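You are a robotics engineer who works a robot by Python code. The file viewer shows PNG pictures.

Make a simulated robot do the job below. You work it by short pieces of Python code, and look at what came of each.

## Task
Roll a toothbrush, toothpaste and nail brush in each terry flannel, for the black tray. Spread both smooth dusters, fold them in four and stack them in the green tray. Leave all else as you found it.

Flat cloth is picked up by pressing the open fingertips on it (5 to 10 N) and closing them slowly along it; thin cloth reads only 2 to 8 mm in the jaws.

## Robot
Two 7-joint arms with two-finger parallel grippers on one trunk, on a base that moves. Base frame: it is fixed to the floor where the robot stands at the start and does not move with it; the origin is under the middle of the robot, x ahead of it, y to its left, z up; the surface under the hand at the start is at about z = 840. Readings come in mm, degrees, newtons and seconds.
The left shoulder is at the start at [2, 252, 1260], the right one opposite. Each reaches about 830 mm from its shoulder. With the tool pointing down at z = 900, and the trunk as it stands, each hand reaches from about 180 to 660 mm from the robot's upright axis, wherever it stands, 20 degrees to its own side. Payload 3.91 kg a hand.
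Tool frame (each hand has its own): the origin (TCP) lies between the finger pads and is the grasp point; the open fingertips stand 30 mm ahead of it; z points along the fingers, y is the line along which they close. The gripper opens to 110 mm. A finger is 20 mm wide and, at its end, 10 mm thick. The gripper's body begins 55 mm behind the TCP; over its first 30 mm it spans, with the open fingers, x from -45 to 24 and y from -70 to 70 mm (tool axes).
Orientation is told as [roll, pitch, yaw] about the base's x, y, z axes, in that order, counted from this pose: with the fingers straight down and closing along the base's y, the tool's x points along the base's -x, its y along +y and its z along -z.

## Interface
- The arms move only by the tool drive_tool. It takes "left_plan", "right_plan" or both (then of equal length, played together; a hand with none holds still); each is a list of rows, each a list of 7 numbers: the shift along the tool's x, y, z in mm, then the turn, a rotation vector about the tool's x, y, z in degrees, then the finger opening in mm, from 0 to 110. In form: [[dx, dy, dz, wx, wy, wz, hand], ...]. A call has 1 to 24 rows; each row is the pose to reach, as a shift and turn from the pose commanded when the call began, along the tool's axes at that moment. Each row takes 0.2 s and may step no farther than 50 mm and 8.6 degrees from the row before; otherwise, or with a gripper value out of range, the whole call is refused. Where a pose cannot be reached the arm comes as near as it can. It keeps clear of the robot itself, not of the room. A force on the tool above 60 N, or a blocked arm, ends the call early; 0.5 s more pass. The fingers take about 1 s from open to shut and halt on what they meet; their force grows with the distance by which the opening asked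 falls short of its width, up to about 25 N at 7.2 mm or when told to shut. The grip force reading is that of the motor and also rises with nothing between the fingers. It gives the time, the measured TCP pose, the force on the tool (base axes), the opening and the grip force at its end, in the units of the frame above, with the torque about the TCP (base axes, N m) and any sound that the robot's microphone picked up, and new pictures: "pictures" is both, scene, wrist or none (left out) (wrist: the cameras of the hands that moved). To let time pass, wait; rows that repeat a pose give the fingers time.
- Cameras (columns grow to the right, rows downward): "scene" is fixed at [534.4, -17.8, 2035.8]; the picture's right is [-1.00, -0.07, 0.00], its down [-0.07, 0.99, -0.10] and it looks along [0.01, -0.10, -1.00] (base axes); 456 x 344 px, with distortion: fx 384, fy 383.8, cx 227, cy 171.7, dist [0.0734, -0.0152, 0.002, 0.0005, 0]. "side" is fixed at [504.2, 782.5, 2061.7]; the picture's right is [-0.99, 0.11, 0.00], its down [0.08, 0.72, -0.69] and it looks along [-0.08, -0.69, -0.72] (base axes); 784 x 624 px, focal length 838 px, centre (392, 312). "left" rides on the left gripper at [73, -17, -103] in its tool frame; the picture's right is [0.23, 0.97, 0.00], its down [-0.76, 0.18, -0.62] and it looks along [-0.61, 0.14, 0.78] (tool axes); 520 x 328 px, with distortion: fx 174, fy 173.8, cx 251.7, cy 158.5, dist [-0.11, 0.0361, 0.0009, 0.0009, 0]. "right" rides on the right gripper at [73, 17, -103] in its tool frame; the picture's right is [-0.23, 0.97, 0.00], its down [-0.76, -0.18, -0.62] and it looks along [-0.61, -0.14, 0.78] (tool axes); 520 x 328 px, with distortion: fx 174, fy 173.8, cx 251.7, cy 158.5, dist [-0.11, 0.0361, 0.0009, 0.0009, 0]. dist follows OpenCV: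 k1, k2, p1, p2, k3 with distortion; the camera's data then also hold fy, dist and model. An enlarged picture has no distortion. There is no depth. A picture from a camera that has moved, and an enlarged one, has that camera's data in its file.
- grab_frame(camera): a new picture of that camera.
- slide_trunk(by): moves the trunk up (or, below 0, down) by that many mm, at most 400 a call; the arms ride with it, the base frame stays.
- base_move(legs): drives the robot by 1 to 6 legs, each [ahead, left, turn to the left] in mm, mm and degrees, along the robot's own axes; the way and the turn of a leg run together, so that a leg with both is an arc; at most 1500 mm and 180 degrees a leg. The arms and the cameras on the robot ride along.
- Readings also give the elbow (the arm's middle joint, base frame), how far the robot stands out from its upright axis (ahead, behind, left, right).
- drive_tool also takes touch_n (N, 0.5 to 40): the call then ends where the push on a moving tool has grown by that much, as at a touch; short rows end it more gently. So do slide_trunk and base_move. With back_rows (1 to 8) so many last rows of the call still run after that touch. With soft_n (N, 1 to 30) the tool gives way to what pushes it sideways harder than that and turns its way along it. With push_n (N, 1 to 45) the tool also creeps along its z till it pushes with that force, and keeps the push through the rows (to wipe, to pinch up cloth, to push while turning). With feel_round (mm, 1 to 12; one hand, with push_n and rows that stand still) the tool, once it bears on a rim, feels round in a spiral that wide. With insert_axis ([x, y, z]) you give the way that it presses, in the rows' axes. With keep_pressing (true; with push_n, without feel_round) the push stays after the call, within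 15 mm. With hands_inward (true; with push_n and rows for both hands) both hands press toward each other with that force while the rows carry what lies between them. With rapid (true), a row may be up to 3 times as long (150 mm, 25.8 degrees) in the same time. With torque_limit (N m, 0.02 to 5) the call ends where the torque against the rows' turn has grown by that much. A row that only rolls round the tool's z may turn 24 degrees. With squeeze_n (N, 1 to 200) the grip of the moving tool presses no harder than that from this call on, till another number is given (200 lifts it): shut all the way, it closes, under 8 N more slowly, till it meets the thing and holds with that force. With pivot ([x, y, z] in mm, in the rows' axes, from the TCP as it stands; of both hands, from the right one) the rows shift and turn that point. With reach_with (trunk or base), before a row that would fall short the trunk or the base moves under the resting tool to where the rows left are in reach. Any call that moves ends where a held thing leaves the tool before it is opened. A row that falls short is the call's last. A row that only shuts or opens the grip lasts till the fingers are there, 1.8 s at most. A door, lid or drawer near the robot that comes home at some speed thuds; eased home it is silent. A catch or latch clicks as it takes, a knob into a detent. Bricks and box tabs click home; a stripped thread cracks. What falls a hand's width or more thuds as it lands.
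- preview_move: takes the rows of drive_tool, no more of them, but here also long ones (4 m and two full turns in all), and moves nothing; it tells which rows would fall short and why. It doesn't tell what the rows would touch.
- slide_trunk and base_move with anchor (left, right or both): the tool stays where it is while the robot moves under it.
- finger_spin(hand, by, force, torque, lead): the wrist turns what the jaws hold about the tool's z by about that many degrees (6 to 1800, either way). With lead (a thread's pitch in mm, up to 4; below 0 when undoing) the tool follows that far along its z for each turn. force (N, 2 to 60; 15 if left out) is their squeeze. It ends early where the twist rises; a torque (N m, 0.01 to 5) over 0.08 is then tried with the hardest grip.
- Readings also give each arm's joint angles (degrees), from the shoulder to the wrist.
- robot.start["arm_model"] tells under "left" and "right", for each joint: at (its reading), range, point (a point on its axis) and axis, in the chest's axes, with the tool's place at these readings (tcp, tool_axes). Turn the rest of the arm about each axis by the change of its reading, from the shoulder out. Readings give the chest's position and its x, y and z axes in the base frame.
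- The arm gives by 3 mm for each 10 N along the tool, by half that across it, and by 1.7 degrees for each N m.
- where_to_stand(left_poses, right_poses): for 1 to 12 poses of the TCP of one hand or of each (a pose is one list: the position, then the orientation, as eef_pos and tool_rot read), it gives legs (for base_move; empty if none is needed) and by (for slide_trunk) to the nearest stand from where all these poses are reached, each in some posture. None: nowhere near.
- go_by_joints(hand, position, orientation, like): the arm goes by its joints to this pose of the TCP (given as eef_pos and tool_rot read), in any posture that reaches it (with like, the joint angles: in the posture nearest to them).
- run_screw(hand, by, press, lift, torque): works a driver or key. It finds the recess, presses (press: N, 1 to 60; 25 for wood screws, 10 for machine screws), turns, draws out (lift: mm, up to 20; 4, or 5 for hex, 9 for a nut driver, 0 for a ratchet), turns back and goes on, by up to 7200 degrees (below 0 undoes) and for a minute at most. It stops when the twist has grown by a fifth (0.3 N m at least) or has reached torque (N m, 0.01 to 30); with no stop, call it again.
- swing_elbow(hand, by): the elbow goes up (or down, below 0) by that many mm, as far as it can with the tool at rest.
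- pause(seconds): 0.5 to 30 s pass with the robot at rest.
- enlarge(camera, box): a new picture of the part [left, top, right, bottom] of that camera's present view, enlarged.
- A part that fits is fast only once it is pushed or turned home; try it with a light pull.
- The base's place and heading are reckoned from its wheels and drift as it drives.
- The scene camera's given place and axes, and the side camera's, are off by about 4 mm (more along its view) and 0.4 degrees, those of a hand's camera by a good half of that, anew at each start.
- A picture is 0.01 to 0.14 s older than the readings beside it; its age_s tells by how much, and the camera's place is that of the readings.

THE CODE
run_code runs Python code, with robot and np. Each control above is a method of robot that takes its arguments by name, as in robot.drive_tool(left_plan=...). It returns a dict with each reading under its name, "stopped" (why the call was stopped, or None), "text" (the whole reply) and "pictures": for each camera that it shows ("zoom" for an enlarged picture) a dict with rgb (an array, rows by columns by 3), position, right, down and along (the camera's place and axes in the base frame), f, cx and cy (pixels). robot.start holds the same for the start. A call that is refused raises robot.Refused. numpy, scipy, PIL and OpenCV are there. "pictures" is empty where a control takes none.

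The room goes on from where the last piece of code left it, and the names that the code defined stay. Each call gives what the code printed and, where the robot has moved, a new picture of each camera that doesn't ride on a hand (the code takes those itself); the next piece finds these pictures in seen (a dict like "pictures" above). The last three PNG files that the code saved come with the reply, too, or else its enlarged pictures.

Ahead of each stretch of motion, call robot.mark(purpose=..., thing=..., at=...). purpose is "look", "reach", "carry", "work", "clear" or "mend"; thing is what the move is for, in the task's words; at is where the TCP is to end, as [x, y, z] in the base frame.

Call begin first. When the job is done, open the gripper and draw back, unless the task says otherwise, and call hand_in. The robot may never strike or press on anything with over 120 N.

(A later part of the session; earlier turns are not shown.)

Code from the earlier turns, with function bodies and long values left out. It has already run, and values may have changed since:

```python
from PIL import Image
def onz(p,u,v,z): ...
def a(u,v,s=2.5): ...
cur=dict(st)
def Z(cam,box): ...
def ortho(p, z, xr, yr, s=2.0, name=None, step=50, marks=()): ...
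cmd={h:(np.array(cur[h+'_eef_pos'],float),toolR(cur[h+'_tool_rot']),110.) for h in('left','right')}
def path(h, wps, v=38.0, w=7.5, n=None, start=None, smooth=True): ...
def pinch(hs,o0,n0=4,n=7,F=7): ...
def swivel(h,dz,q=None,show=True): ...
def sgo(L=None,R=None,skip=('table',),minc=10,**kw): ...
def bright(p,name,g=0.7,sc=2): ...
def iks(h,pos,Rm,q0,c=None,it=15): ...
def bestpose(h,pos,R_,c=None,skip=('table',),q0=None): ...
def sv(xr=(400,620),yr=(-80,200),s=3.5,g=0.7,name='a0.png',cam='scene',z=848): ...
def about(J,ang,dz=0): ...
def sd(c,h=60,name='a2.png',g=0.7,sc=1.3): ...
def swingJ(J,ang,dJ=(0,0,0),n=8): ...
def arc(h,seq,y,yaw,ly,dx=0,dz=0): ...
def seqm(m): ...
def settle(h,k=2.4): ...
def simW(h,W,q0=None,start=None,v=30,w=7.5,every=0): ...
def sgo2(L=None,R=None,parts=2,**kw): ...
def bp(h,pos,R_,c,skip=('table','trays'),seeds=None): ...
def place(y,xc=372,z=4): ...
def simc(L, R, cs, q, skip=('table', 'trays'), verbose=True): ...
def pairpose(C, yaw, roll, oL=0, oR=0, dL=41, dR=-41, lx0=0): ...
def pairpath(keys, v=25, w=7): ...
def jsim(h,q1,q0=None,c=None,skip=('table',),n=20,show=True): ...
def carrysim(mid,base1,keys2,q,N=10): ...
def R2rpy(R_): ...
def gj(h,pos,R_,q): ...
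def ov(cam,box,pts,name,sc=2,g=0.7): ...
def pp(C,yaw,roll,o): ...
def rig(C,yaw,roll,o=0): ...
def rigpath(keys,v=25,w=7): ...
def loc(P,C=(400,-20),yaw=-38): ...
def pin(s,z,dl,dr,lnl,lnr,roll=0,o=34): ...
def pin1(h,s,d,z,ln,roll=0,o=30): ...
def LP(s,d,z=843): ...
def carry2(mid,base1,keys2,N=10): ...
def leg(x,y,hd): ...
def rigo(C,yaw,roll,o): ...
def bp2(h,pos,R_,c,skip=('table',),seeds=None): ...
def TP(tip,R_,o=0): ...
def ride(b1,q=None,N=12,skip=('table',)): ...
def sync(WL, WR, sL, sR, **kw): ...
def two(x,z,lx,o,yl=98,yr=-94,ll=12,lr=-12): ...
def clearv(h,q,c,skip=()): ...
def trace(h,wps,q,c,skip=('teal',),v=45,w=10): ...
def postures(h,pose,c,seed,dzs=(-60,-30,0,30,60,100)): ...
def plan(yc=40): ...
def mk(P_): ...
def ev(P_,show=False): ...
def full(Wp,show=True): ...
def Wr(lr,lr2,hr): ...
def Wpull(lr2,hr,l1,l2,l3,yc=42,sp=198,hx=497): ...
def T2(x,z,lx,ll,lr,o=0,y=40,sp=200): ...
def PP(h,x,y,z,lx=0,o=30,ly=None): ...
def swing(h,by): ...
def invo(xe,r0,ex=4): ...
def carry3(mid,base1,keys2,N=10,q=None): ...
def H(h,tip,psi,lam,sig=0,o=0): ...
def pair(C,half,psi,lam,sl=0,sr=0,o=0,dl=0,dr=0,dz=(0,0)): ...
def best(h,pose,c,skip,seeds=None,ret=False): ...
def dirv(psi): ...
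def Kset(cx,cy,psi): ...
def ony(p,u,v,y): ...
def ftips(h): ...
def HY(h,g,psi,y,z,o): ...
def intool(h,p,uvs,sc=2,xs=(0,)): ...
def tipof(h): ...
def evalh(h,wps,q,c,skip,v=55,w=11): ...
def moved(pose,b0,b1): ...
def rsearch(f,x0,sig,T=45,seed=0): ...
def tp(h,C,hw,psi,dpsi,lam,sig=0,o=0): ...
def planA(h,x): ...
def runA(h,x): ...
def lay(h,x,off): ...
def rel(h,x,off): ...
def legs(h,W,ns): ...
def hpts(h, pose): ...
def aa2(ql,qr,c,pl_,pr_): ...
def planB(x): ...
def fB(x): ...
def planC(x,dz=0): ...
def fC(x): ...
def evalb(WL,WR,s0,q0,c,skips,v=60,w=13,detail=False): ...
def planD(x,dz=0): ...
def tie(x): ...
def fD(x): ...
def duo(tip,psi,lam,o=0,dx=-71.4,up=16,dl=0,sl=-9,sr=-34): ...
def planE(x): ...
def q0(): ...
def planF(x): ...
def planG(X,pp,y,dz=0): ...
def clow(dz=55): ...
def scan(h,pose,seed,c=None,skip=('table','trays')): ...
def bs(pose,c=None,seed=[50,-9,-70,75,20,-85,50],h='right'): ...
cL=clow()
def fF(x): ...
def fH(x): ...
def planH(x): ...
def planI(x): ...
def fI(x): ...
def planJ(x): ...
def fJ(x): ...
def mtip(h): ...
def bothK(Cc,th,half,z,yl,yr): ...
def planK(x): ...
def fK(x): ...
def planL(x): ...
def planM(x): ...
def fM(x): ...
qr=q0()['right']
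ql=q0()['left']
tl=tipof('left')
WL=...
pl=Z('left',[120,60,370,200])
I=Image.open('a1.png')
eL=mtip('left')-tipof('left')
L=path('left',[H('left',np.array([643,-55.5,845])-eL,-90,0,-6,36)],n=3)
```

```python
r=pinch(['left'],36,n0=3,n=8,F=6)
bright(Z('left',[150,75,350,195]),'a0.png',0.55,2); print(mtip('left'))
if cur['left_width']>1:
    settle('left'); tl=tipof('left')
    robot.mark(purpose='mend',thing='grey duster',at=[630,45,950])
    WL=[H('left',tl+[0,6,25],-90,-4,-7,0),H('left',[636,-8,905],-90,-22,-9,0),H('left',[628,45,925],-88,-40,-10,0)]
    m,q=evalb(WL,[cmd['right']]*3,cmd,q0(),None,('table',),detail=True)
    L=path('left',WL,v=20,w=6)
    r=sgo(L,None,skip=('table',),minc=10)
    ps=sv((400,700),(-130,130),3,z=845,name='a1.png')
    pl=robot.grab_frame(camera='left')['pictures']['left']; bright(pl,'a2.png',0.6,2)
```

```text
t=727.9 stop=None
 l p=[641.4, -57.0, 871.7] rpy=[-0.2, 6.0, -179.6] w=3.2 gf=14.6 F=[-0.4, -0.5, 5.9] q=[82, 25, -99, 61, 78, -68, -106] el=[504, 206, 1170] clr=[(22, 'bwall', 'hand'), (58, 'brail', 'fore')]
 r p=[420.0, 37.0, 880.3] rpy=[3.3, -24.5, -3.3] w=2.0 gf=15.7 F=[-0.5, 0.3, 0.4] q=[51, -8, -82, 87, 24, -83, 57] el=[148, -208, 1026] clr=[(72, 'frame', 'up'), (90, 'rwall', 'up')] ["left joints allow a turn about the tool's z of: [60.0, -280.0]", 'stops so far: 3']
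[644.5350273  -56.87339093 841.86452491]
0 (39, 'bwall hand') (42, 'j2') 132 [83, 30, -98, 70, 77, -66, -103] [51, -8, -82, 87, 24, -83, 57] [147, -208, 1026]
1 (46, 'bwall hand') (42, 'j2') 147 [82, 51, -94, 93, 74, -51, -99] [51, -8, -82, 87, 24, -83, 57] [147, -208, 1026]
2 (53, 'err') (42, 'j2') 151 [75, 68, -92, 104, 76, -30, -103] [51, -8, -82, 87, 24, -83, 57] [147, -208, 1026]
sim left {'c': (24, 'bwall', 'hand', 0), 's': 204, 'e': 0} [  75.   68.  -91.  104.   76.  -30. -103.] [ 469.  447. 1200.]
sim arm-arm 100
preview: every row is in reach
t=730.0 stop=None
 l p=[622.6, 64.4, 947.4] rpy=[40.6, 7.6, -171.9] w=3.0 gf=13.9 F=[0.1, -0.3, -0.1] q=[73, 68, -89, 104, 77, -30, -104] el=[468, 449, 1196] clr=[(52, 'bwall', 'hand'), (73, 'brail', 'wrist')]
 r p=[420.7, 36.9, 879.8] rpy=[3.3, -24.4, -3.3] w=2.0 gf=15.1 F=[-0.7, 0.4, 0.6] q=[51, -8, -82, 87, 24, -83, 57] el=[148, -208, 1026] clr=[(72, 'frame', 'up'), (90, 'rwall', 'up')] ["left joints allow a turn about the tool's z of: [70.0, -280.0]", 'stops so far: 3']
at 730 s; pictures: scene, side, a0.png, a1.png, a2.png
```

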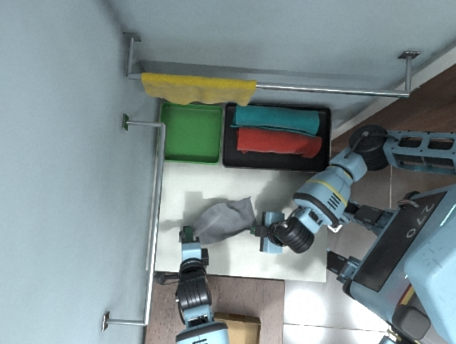

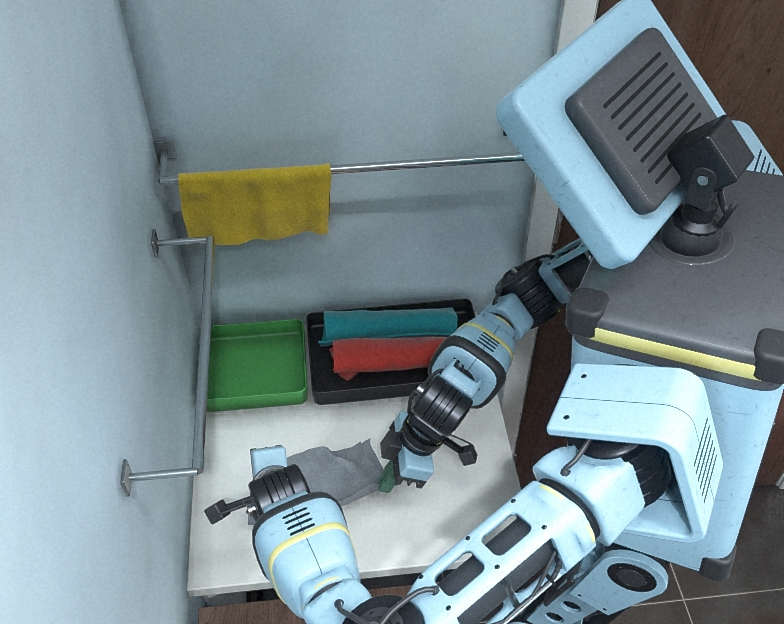

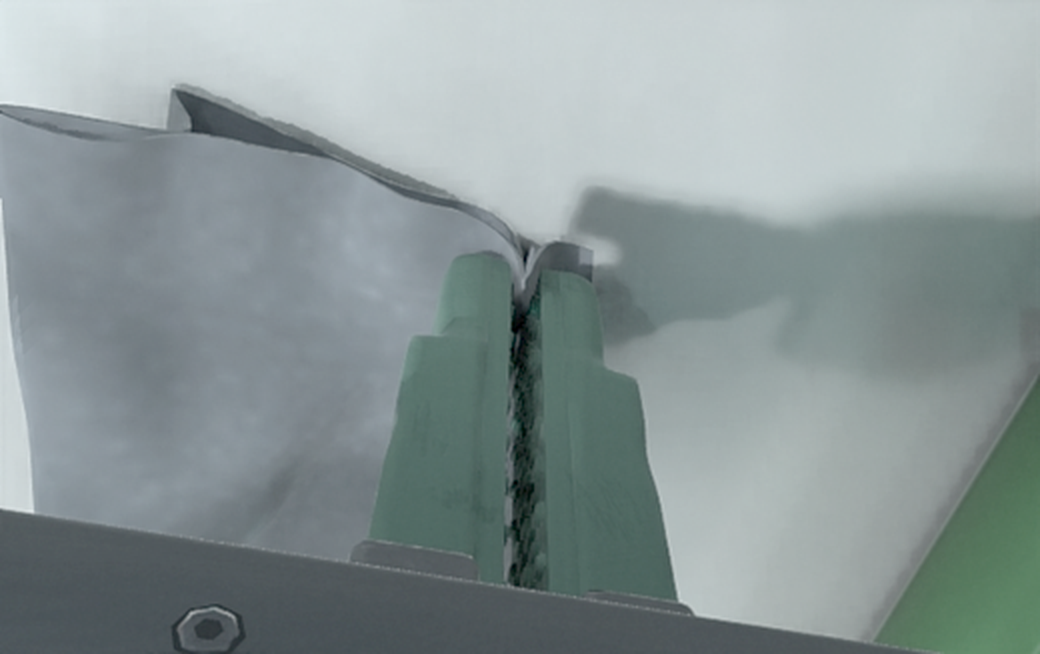

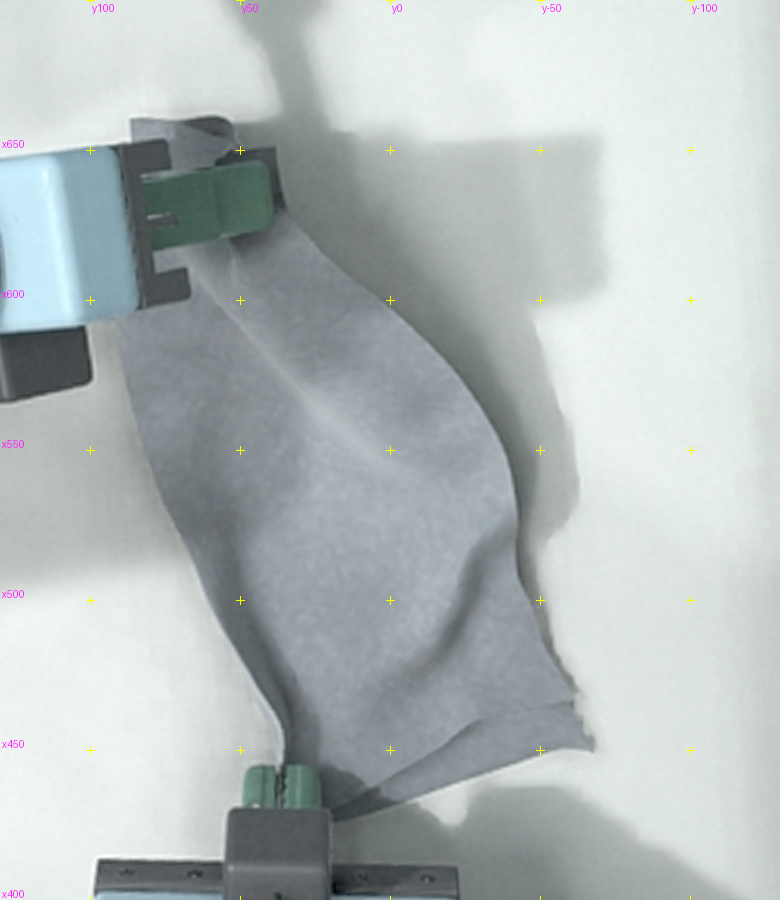

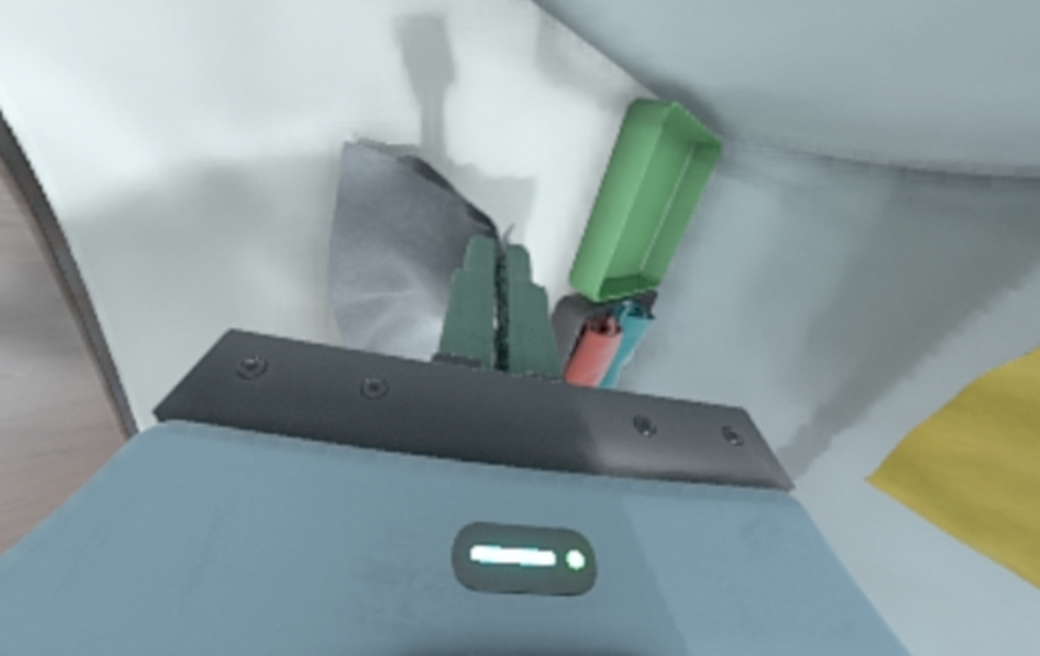

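```python
pl=Z('left',[160,60,280,140]); bright(pl,'a0.png',0.5,2)
pr=robot.grab_frame(camera='right')['pictures']['right']; bright(pr,'a1.png',0.55,2)
ps=Z('scene',[172,212,212,252]); bright(ps,'a2.png',0.6,2.2)
```

```text
at 730 s; pictures: a0.png, a1.png, a2.png
```

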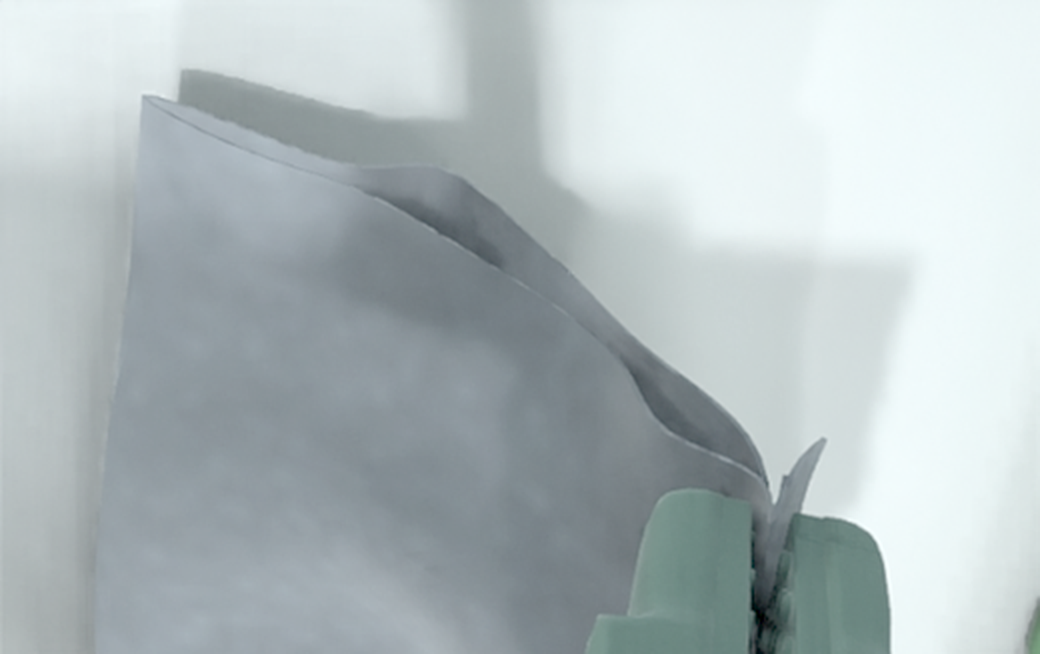

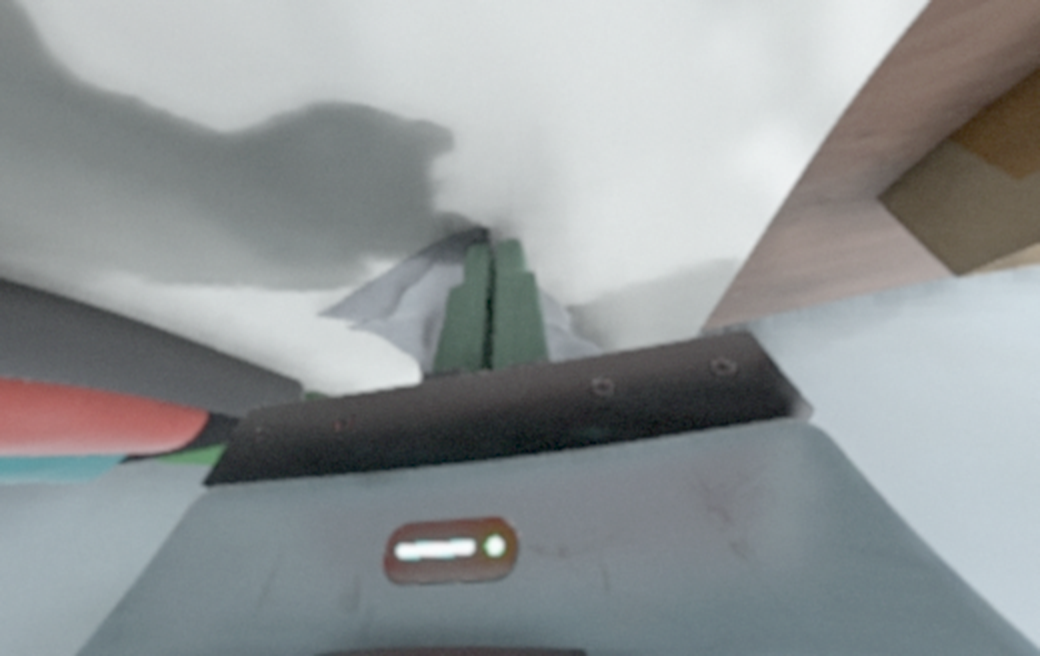

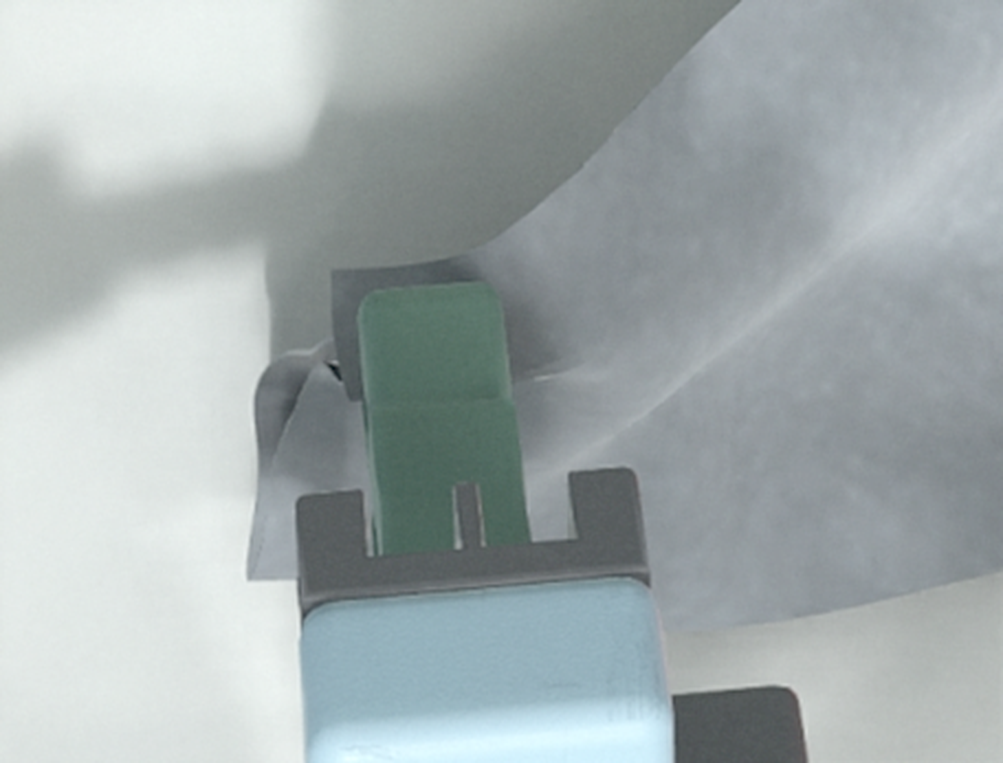

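```python
robot.mark(purpose='work',thing='grey duster',at=[648,8,876])
WL=[H('left',[646,22,893],-84,-22,-13,0),H('left',[653,8,862],-80,-6,-14,0),H('left',[654,6,846],-79,0,-13,0)]
m,q=evalb(WL,[cmd['right']]*3,cmd,q0(),None,('table',),detail=True)
L=path('left',WL,v=16,w=6)
r=sgo(L,None,skip=('table',),minc=10)
ps=sv((400,700),(-130,130),3,z=845,name='a1.png')
bright(Z('left',[120,60,370,200]),'a0.png',0.55,2); print(mtip('left'))
```

```text
0 (53, 'err') (42, 'j2') 150 [78, 54, -92, 97, 62, -51, -87] [51, -8, -82, 87, 24, -83, 57] [148, -208, 1026]
1 (54, 'err') (42, 'j2') 134 [80, 41, -96, 84, 63, -66, -85] [51, -8, -82, 87, 24, -83, 57] [148, -208, 1026]
2 (50, 'bwall hand') (42, 'j2') 127 [80, 36, -97, 77, 66, -70, -88] [51, -8, -82, 87, 24, -83, 57] [148, -208, 1026]
sim left {'c': (35, 'bwall', 'hand', 6), 's': 218, 'e': 0.1} [ 79.  36. -97.  77.  65. -70. -88.] [ 511.  270. 1168.]
sim arm-arm 97
preview: every row is in reach
t=732.2 stop=None
 l p=[646.9, 5.0, 875.2] rpy=[0.0, 13.2, -169.5] w=3.0 gf=14.0 F=[-0.3, -0.4, 0.6] q=[80, 36, -98, 77, 66, -70, -88] el=[511, 270, 1171] clr=[(36, 'bwall', 'hand'), (63, 'brail', 'fore')]
 r p=[420.7, 37.0, 879.9] rpy=[3.3, -24.4, -3.3] w=2.0 gf=15.2 F=[-0.6, 0.4, 0.1] q=[51, -8, -82, 87, 24, -83, 57] el=[148, -208, 1026] clr=[(72, 'frame', 'up'), (90, 'rwall', 'up')] ["left joints allow a turn about the tool's z of: [80.0, -300.0]", 'stops so far: 3']
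[653.63581341   6.24840922 845.99263291]
at 732 s; pictures: scene, side, a1.png, a0.png
```

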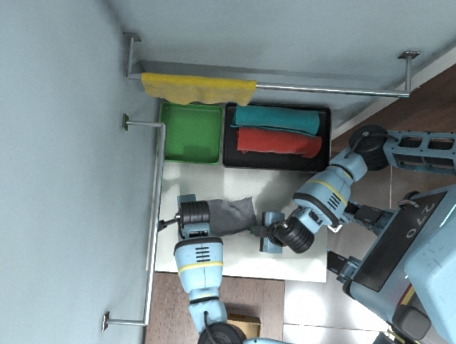

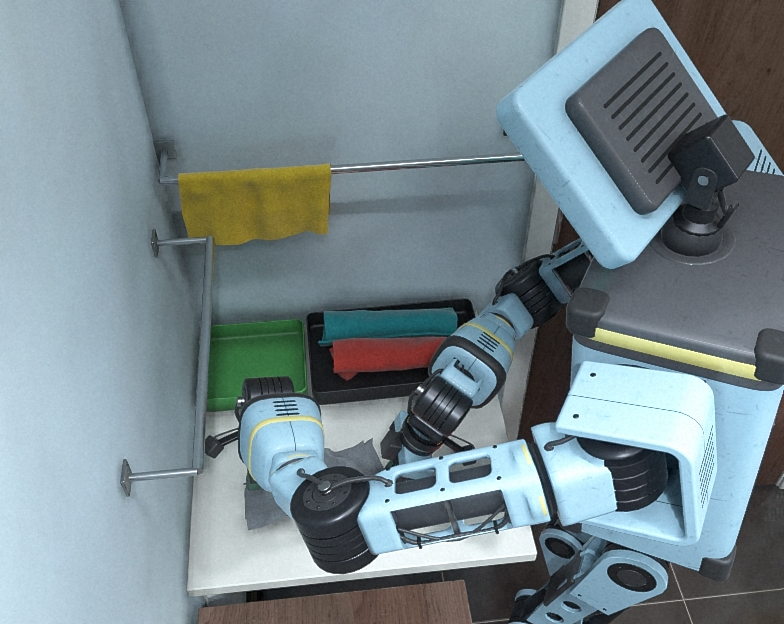

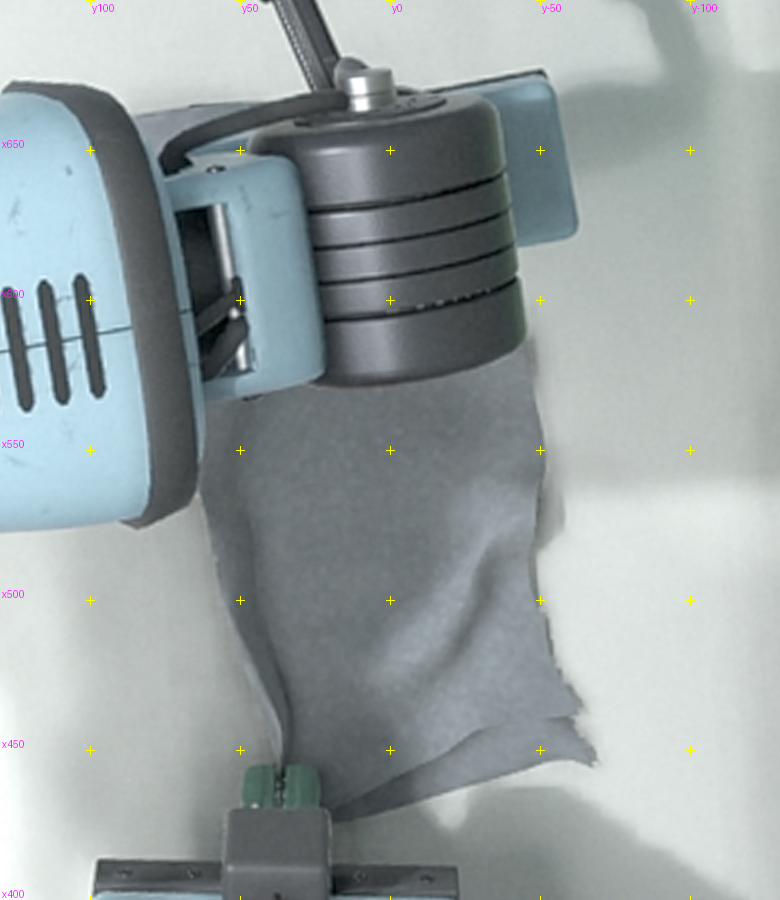

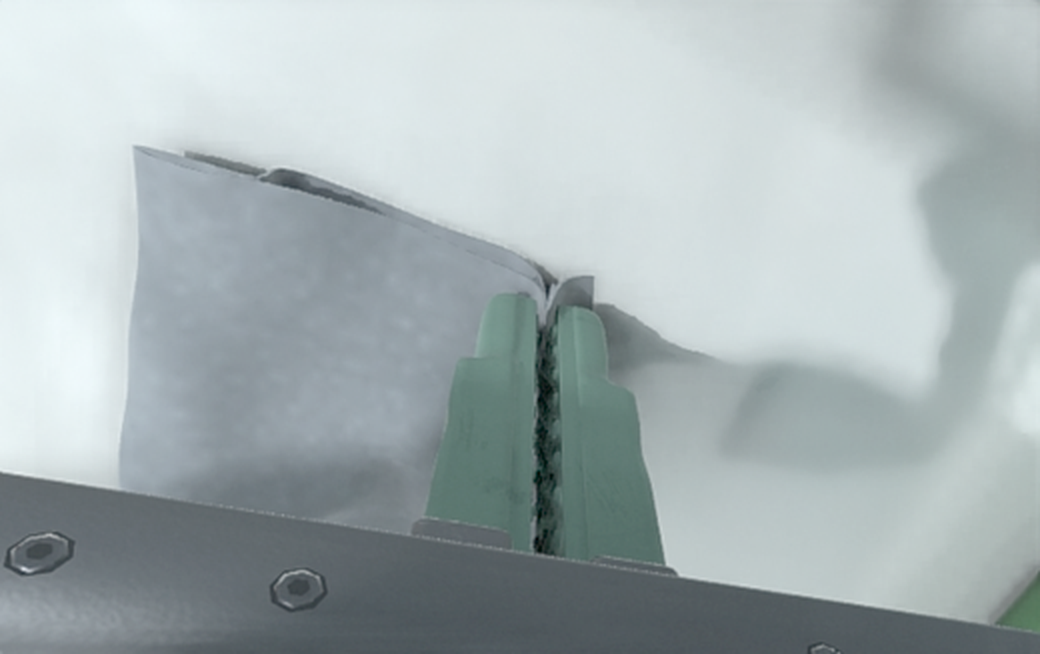

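```python
tl,tr=tipof('left'),tipof('right'); eh=dirv(-79)
robot.mark(purpose='clear',thing='grey duster',at=[640,25,905])
WL=[H('left',tl+[0,0,-2.5],-79,0,-11,0),H('left',tl+eh*19+[0,0,-2.5],-79,0,-11,38),H('left',tl+eh*17+[0,0,14],-79,0,-12,44),H('left',[645,32,880],-78,0,-13,80)]
WR=[H('right',tr+[0,2,-1],-90,2,-23,10),H('right',tr+[-2,16,0],-88,0,-22,18),H('right',tr+[-3,20,22],-86,0,-22,26),H('right',[445,0,880],-78,0,-18,80)]
m,q=evalb(WL,WR,cmd,q0(),None,('table',),detail=True)
L=legs('left',WL,[1,4,2,3]); R=legs('right',WR,[2,3,2,3])
if m.min()>15:
    r=sgo(L,R,skip=('table',),minc=10)
    ps=sv((400,700),(-130,130),3,z=845,name='a1.png')
    bright(Z('left',[90,50,400,220]),'a0.png',0.55,2); bright(Z('right',[90,50,400,220]),'a2.png',0.55,2)
```

```text
0 (45, 'bwall hand') (37, 'j2') 125 [80, 35, -97, 75, 68, -70, -90] [51, -9, -82, 86, 26, -83, 55] [152, -205, 1030]
1 (41, 'bwall hand') (22, 'j2') 117 [80, 32, -96, 71, 69, -70, -91] [63, -11, -94, 83, 36, -79, 63] [188, -211, 1076]
2 (44, 'bwall hand') (22, 'j2') 115 [81, 33, -97, 74, 68, -72, -89] [64, -11, -92, 86, 38, -81, 62] [193, -214, 1085]
3 (49, 'bwall hand') (28, 'frame up') 112 [83, 42, -97, 86, 66, -74, -84] [68, -5, -89, 86, 48, -78, 46] [189, -258, 1101]
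sim left {'c': (26, 'bwall', 'hand', 4), 's': 210, 'e': 0.1} [ 83.  42. -97.  86.  66. -74. -84.] [ 515.  303. 1190.]
sim right {'c': (28, 'frame', 'up', 9), 's': 65, 'e': 0.2} [ 65.  -5. -86.  86.  45. -80.  44.] [ 182. -252. 1087.]
sim arm-arm 82
preview: every row is in reach
t=734.8 stop=None
 l p=[638.8, 31.4, 908.8] rpy=[0.0, 12.8, -168.4] w=80.2 gf=0.0 F=[0.0, 0.2, -0.2] q=[83, 42, -98, 86, 67, -73, -85] el=[515, 304, 1192] clr=[(43, 'bwall', 'hand'), (45, 'brail', 'fore')]
 r p=[434.9, -2.0, 908.4] rpy=[0.2, -18.1, 12.0] w=80.0 gf=0.1 F=[-0.5, 0.1, 0.3] q=[58, -5, -78, 86, 38, -85, 38] el=[166, -237, 1057] clr=[(43, 'frame', 'up'), (61, 'rwall', 'up')] ["left joints allow a turn about the tool's z of: [90.0, -320.0]", "right joints allow a turn about the tool's z of: [70.0, -230.0]", 'stops so far: 3']
at 735 s; pictures: scene, side, a1.png, a0.png, a2.png
```

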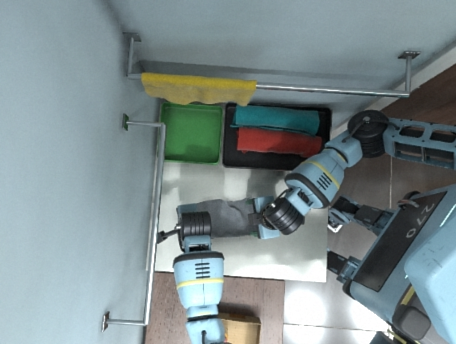

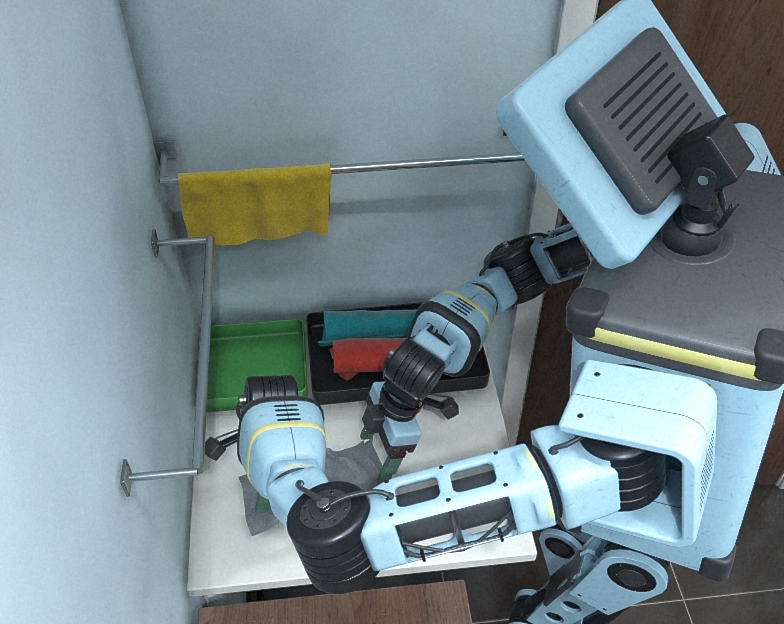

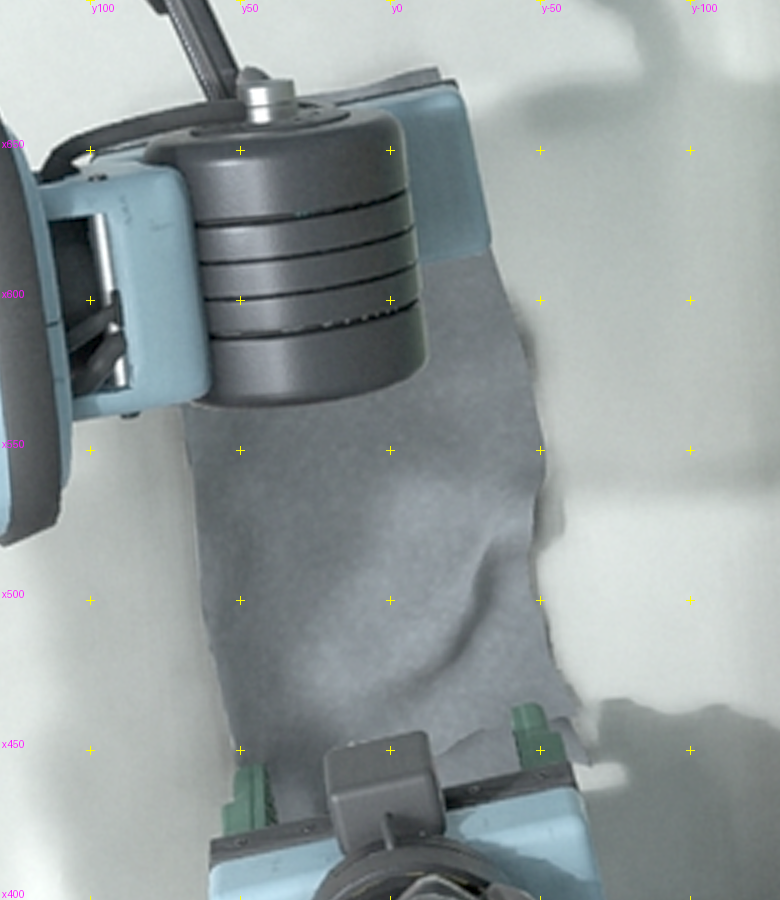

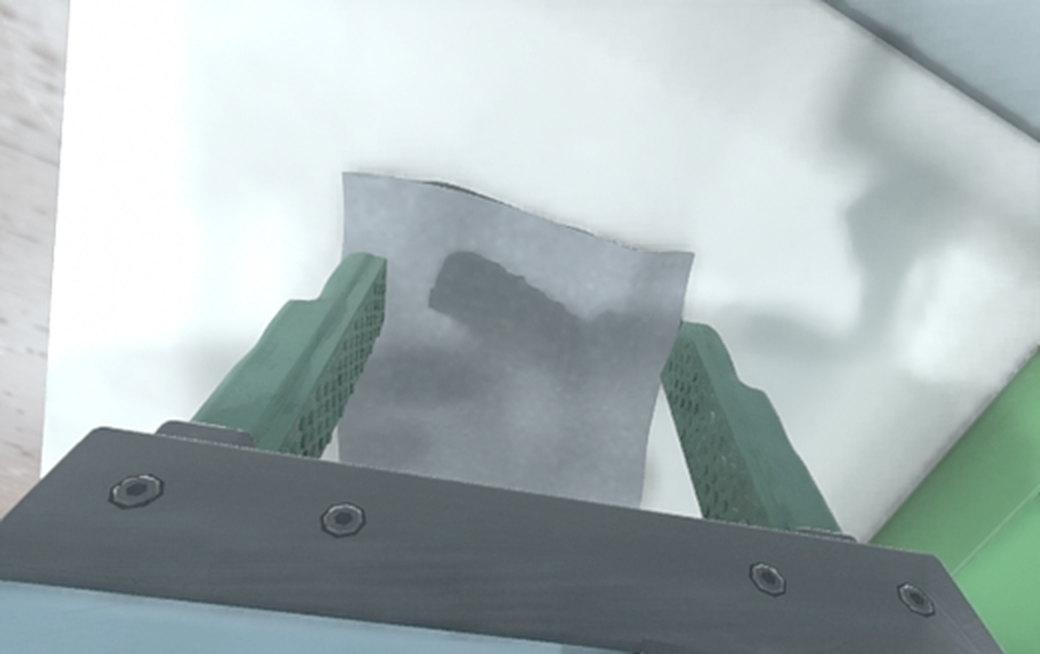

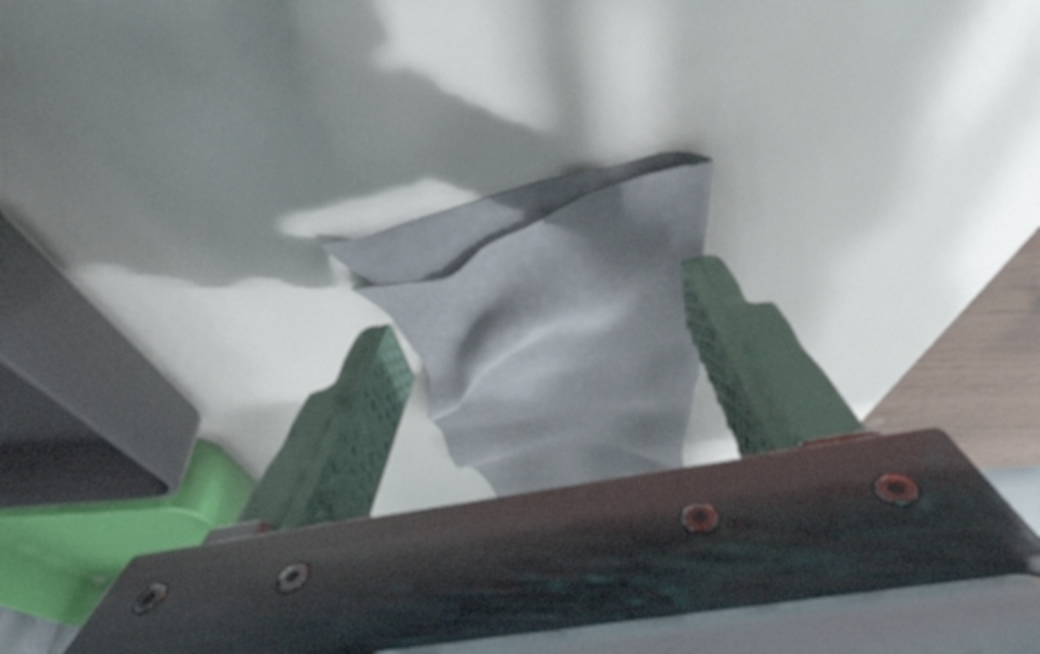

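```python
pl=Z('left',[90,50,400,220]); pr=Z('right',[90,50,400,220])
F_=onz(pl,*a(343,172,2),845); T_=onz(pl,*a(694,253,2),845); G_=onz(pr,*a(711,160,2),846); A_=onz(pr,*a(355,289,2),846); Q_=onz(pr,*a(322,240,2),843)
print(F_.round(1),T_.round(1),G_.round(1),A_.round(1),Q_.round(1))
th0=np.degrees(np.arctan2(*(F_-G_)[[1,0]])); print(th0,np.linalg.norm(F_-G_),np.linalg.norm(F_-T_),np.linalg.norm(G_-A_),np.linalg.norm(T_-A_))
Cs=np.array([551,22,0.]); 
def slideW(Cc,th,z,sl,sr,hl=97,hr=80,o=78):
    e=dirv(th); Cc=np.array([Cc[0],Cc[1],z])
    return H('left',Cc+e*hl,th-90,0,sl,o),H('right',Cc-e*hr+[-4,0,0.5],th-90,0,sr,o)
def planS(x):
    K=[slideW(Cs,12,846,-10+x[0],-18+x[1]),slideW((525+x[2],5+x[3]),36,846,-10+x[4],-18+x[5]),slideW((510+x[6],-2+x[7]),62,846,-10+x[8],-16+x[9]),slideW((510,-12),86,846,-10+x[10],-12+x[11])]
    return [k[0] for k in K],[k[1] for k in K]
m,q=evalb(*planS(np.zeros(12)),cmd,q0(),None,('table',),v=40,w=10,detail=True)
```

```text
[655.6 100.2 845. ] [678.4 -11.8 845. ] [418.2  49.3 846. ] [458.2 -61.4 846. ] [440.2 -66.5 843. ]
12.09535083956612 242.78510412485048 114.22275431846452 117.68625114488569 225.72682479980242
0 (51, 'bwall hand') (34, 'j2') 113 [80, 42, -98, 82, 69, -69, -88] [57, -9, -80, 75, 37, -79, 35] [172, -215, 1056]
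1 (54, 'err') (13, 'frame up') 109 [78, 44, -97, 91, 66, -75, -58] [61, 0, -80, 80, 50, -74, 7] [158, -272, 1066]
2 (54, 'err') (7, 'frame up') 102 [76, 47, -95, 100, 66, -81, -28] [66, 0, -80, 69, 65, -73, -29] [173, -278, 1091]
3 (54, 'err') (19, 'frame up') 87 [73, 47, -93, 104, 68, -84, -1] [71, -11, -81, 45, 73, -76, -65] [209, -230, 1122]
at 735 s; pictures: 1363_zoom.png, 1364_zoom.png
```

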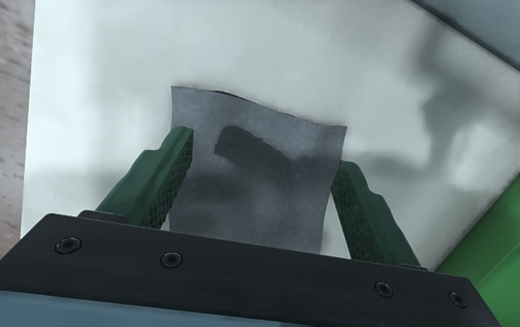

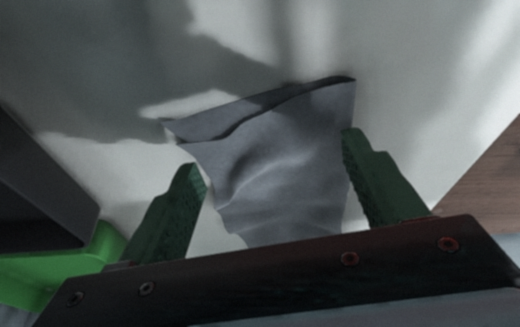

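```python
Cs=np.array([552,19,0.])
def planS(x):
    K=[slideW(Cs,12,846,-10+x[0],-18+x[1]),slideW((530+x[2],15+x[3]),36,846,-10+x[4],-16+x[5]),slideW((512+x[6],5+x[7]),62,846,-10+x[8],-16+x[9]),slideW((500+x[12],-10+x[13]),86,846,-10+x[10],-16+x[11])]
    return [k[0] for k in K],[k[1] for k in K]
sS=np.array([5,4,12,12,6,5,12,12,6,5,6,5,6,6],float)
res={}
for nm,dz in(('now',0),('low',-30)):
    qq=q0()
    if dz: qq['right']=swivel('right',dz)
    def fS(x):
        if min(x[1]-18,x[5]-16,x[9]-16,x[11]-16)<-26 or abs(x[12])>12 or abs(x[13])>12: return -1e9
        m,_=evalb(*planS(x),cmd,qq,None,('table',),v=50,w=13); return np.minimum(m,36).min()*2+np.minimum(m,36).mean()*4-0.5*np.sum((x/sS)**2)
    res[nm]=rsearch(fS,np.zeros(14),sS*.8,T=40); print(nm,res[nm].round(0))
    m,q=evalb(*planS(res[nm]),cmd,qq,None,('table',),v=40,w=10,detail=True)
```

```text
evals 420 score 214.6
now [ 0. -1.  0.  0.  1.  3. 13.  5.  1.  4.  2.  1.  1. -1.]
0 (49, 'bwall hand') (38, 'j2') 116 [80, 41, -98, 81, 69, -69, -88] [57, -9, -80, 75, 37, -78, 35] [170, -218, 1055]
1 (54, 'err') (38, 'frame up') 98 [78, 46, -97, 91, 68, -74, -61] [62, -5, -80, 73, 52, -78, 6] [176, -247, 1075]
2 (54, 'err') (36, 'frame up') 90 [76, 49, -95, 98, 67, -79, -31] [67, -7, -80, 61, 63, -76, -30] [192, -246, 1099]
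3 (54, 'err') (37, 'frame up') 94 [72, 49, -93, 107, 68, -82, 0] [69, -7, -79, 50, 73, -76, -65] [199, -245, 1112]
swivel -30 [ 50.  -8. -69.  86.  29. -90.  30.] [ 147. -211. 1027.] [(69, 'frame', 'up'), (87, 'rwall', 'up'), (106, 'trays', 'up')] 69
evals 308 score 215.0
low [-0. -4.  2.  1. -0.  4.  2.  4. -1.  1. -2.  0.  1.  2.]
0 (50, 'bwall hand') (36, 'j2') 124 [80, 41, -98, 81, 69, -69, -88] [49, -9, -71, 78, 26, -80, 29] [145, -201, 1023]
1 (54, 'err') (41, 'j2') 88 [78, 46, -97, 91, 66, -75, -60] [56, -8, -71, 71, 43, -84, 0] [167, -224, 1053]
2 (54, 'err') (36, 'frame up') 86 [76, 48, -96, 100, 66, -81, -28] [60, -4, -71, 67, 55, -79, -32] [170, -249, 1067]
3 (54, 'err') (37, 'frame up') 92 [73, 47, -93, 105, 68, -86, 1] [65, -8, -71, 50, 66, -80, -67] [194, -236, 1097]
at 735 s; pictures: none, as the robot has not moved
```

```python
xS=res['now']; WL,WR=planS(xS)
robot.mark(purpose='work',thing='grey duster',at=[float(v) for v in WL[3][0].round()])
L,R=sync(WL[:1],WR[:1],cmd['left'],cmd['right'],v=14,w=6)
r=sgo(L,R,skip=('table',),minc=10)
print(mtip('left'),mtip('right'))
def arcS(i0,i1,n):
    # rigid motion: interpolate centre, angle and leans, not the hand poses
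    x=xS; P=np.array([[Cs[0],Cs[1],12,-10+x[0],-18+x[1]],[530+x[2],15+x[3],36,-10+x[4],-16+x[5]],[512+x[6],5+x[7],62,-10+x[8],-16+x[9]],[500+x[12],-10+x[13],86,-10+x[10],-16+x[11]]])
    out=[]
    for t in np.linspace(i0,i1,n+1)[1:]:
        v=[np.interp(t,range(4),P[:,j]) for j in range(5)]; out.append(slideW(v[:2],v[2],846,v[3],v[4]))
    return [k[0] for k in out],[k[1] for k in out]
L,R=arcS(0,1,7); L=[cmd['left']]*3+L; R=[cmd['right']]*3+R
r=sgo(L,R,skip=('table',),minc=10,push_n=4)
print(mtip('left'),mtip('right'))
ps=sv((380,700),(-150,150),2.8,z=845,name='a1.png')
bright(Z('left',[90,50,400,220]),'a0.png',0.55,2); bright(Z('right',[90,50,400,220]),'a2.png',0.55,2)
```

```text
sim left {'c': (34, 'bwall', 'hand', 2), 's': 231, 'e': 0.2} [ 80.  41. -98.  81.  69. -69. -88.] [ 512.  301. 1176.]
sim right {'c': (49, 'frame', 'up', 0), 's': 83, 'e': 0} [ 57.  -9. -80.  75.  37. -78.  35.] [ 170. -218. 1055.]
sim arm-arm 78
preview: every row is in reach
t=736.0 stop=None
 l p=[641.8, 38.5, 875.5] rpy=[0.0, 9.7, -168.3] w=77.2 gf=0.1 F=[-0.3, -0.2, -0.1] q=[80, 41, -97, 81, 69, -70, -89] el=[511, 302, 1175] clr=[(34, 'bwall', 'hand'), (59, 'brail', 'fore')]
 r p=[459.8, 0.1, 874.4] rpy=[0.1, -18.6, 11.9] w=77.0 gf=0.0 F=[-0.9, 0.2, 0.2] q=[57, -9, -79, 75, 37, -78, 34] el=[170, -218, 1054] clr=[(62, 'frame', 'up'), (80, 'rwall', 'up')] ["left joints allow a turn about the tool's z of: [80.0, -270.0]", "right joints allow a turn about the tool's z of: [60.0, -230.0]", 'stops so far: 3']
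[646.74965931  39.52502517 845.92889593] [469.15232542   2.12435392 845.96699101]
sim left {'c': (34, 'bwall', 'hand', 0), 's': 231, 'e': 0.1} [ 78.  46. -96.  91.  68. -75. -61.] [ 507.  331. 1173.]
sim right {'c': (34, 'frame', 'up', 9), 's': 82, 'e': 0} [ 62.  -5. -80.  73.  51. -78.   5.] [ 176. -246. 1074.]
sim arm-arm 60
preview: every row is in reach
t=738.5 stop=None
 l p=[606.3, 70.4, 872.3] rpy=[0.1, 8.8, -144.5] w=77.0 gf=0.1 F=[0.2, -0.8, 5.2] q=[77, 46, -95, 90, 67, -74, -62] el=[506, 331, 1170] clr=[(74, 'brail', 'fore'), (83, 'bwall', 'hand')]
 r p=[457.3, -35.3, 873.1] rpy=[0.1, -13.0, 36.0] w=77.0 gf=0.1 F=[-0.1, 1.3, 4.4] q=[61, -5, -79, 72, 51, -78, 5] el=[175, -244, 1071] clr=[(36, 'frame', 'up'), (54, 'rwall', 'up')] ["left joints allow a turn about the tool's z of: [110.0, -300.0]", "right joints allow a turn about the tool's z of: [120.0, -180.0]", 'stops so far: 3']
[610.06684413  73.02254879 842.65319371] [462.72889211 -31.29095867 843.86894258]
at 739 s; pictures: scene, side, a1.png, a0.png, a2.png
```

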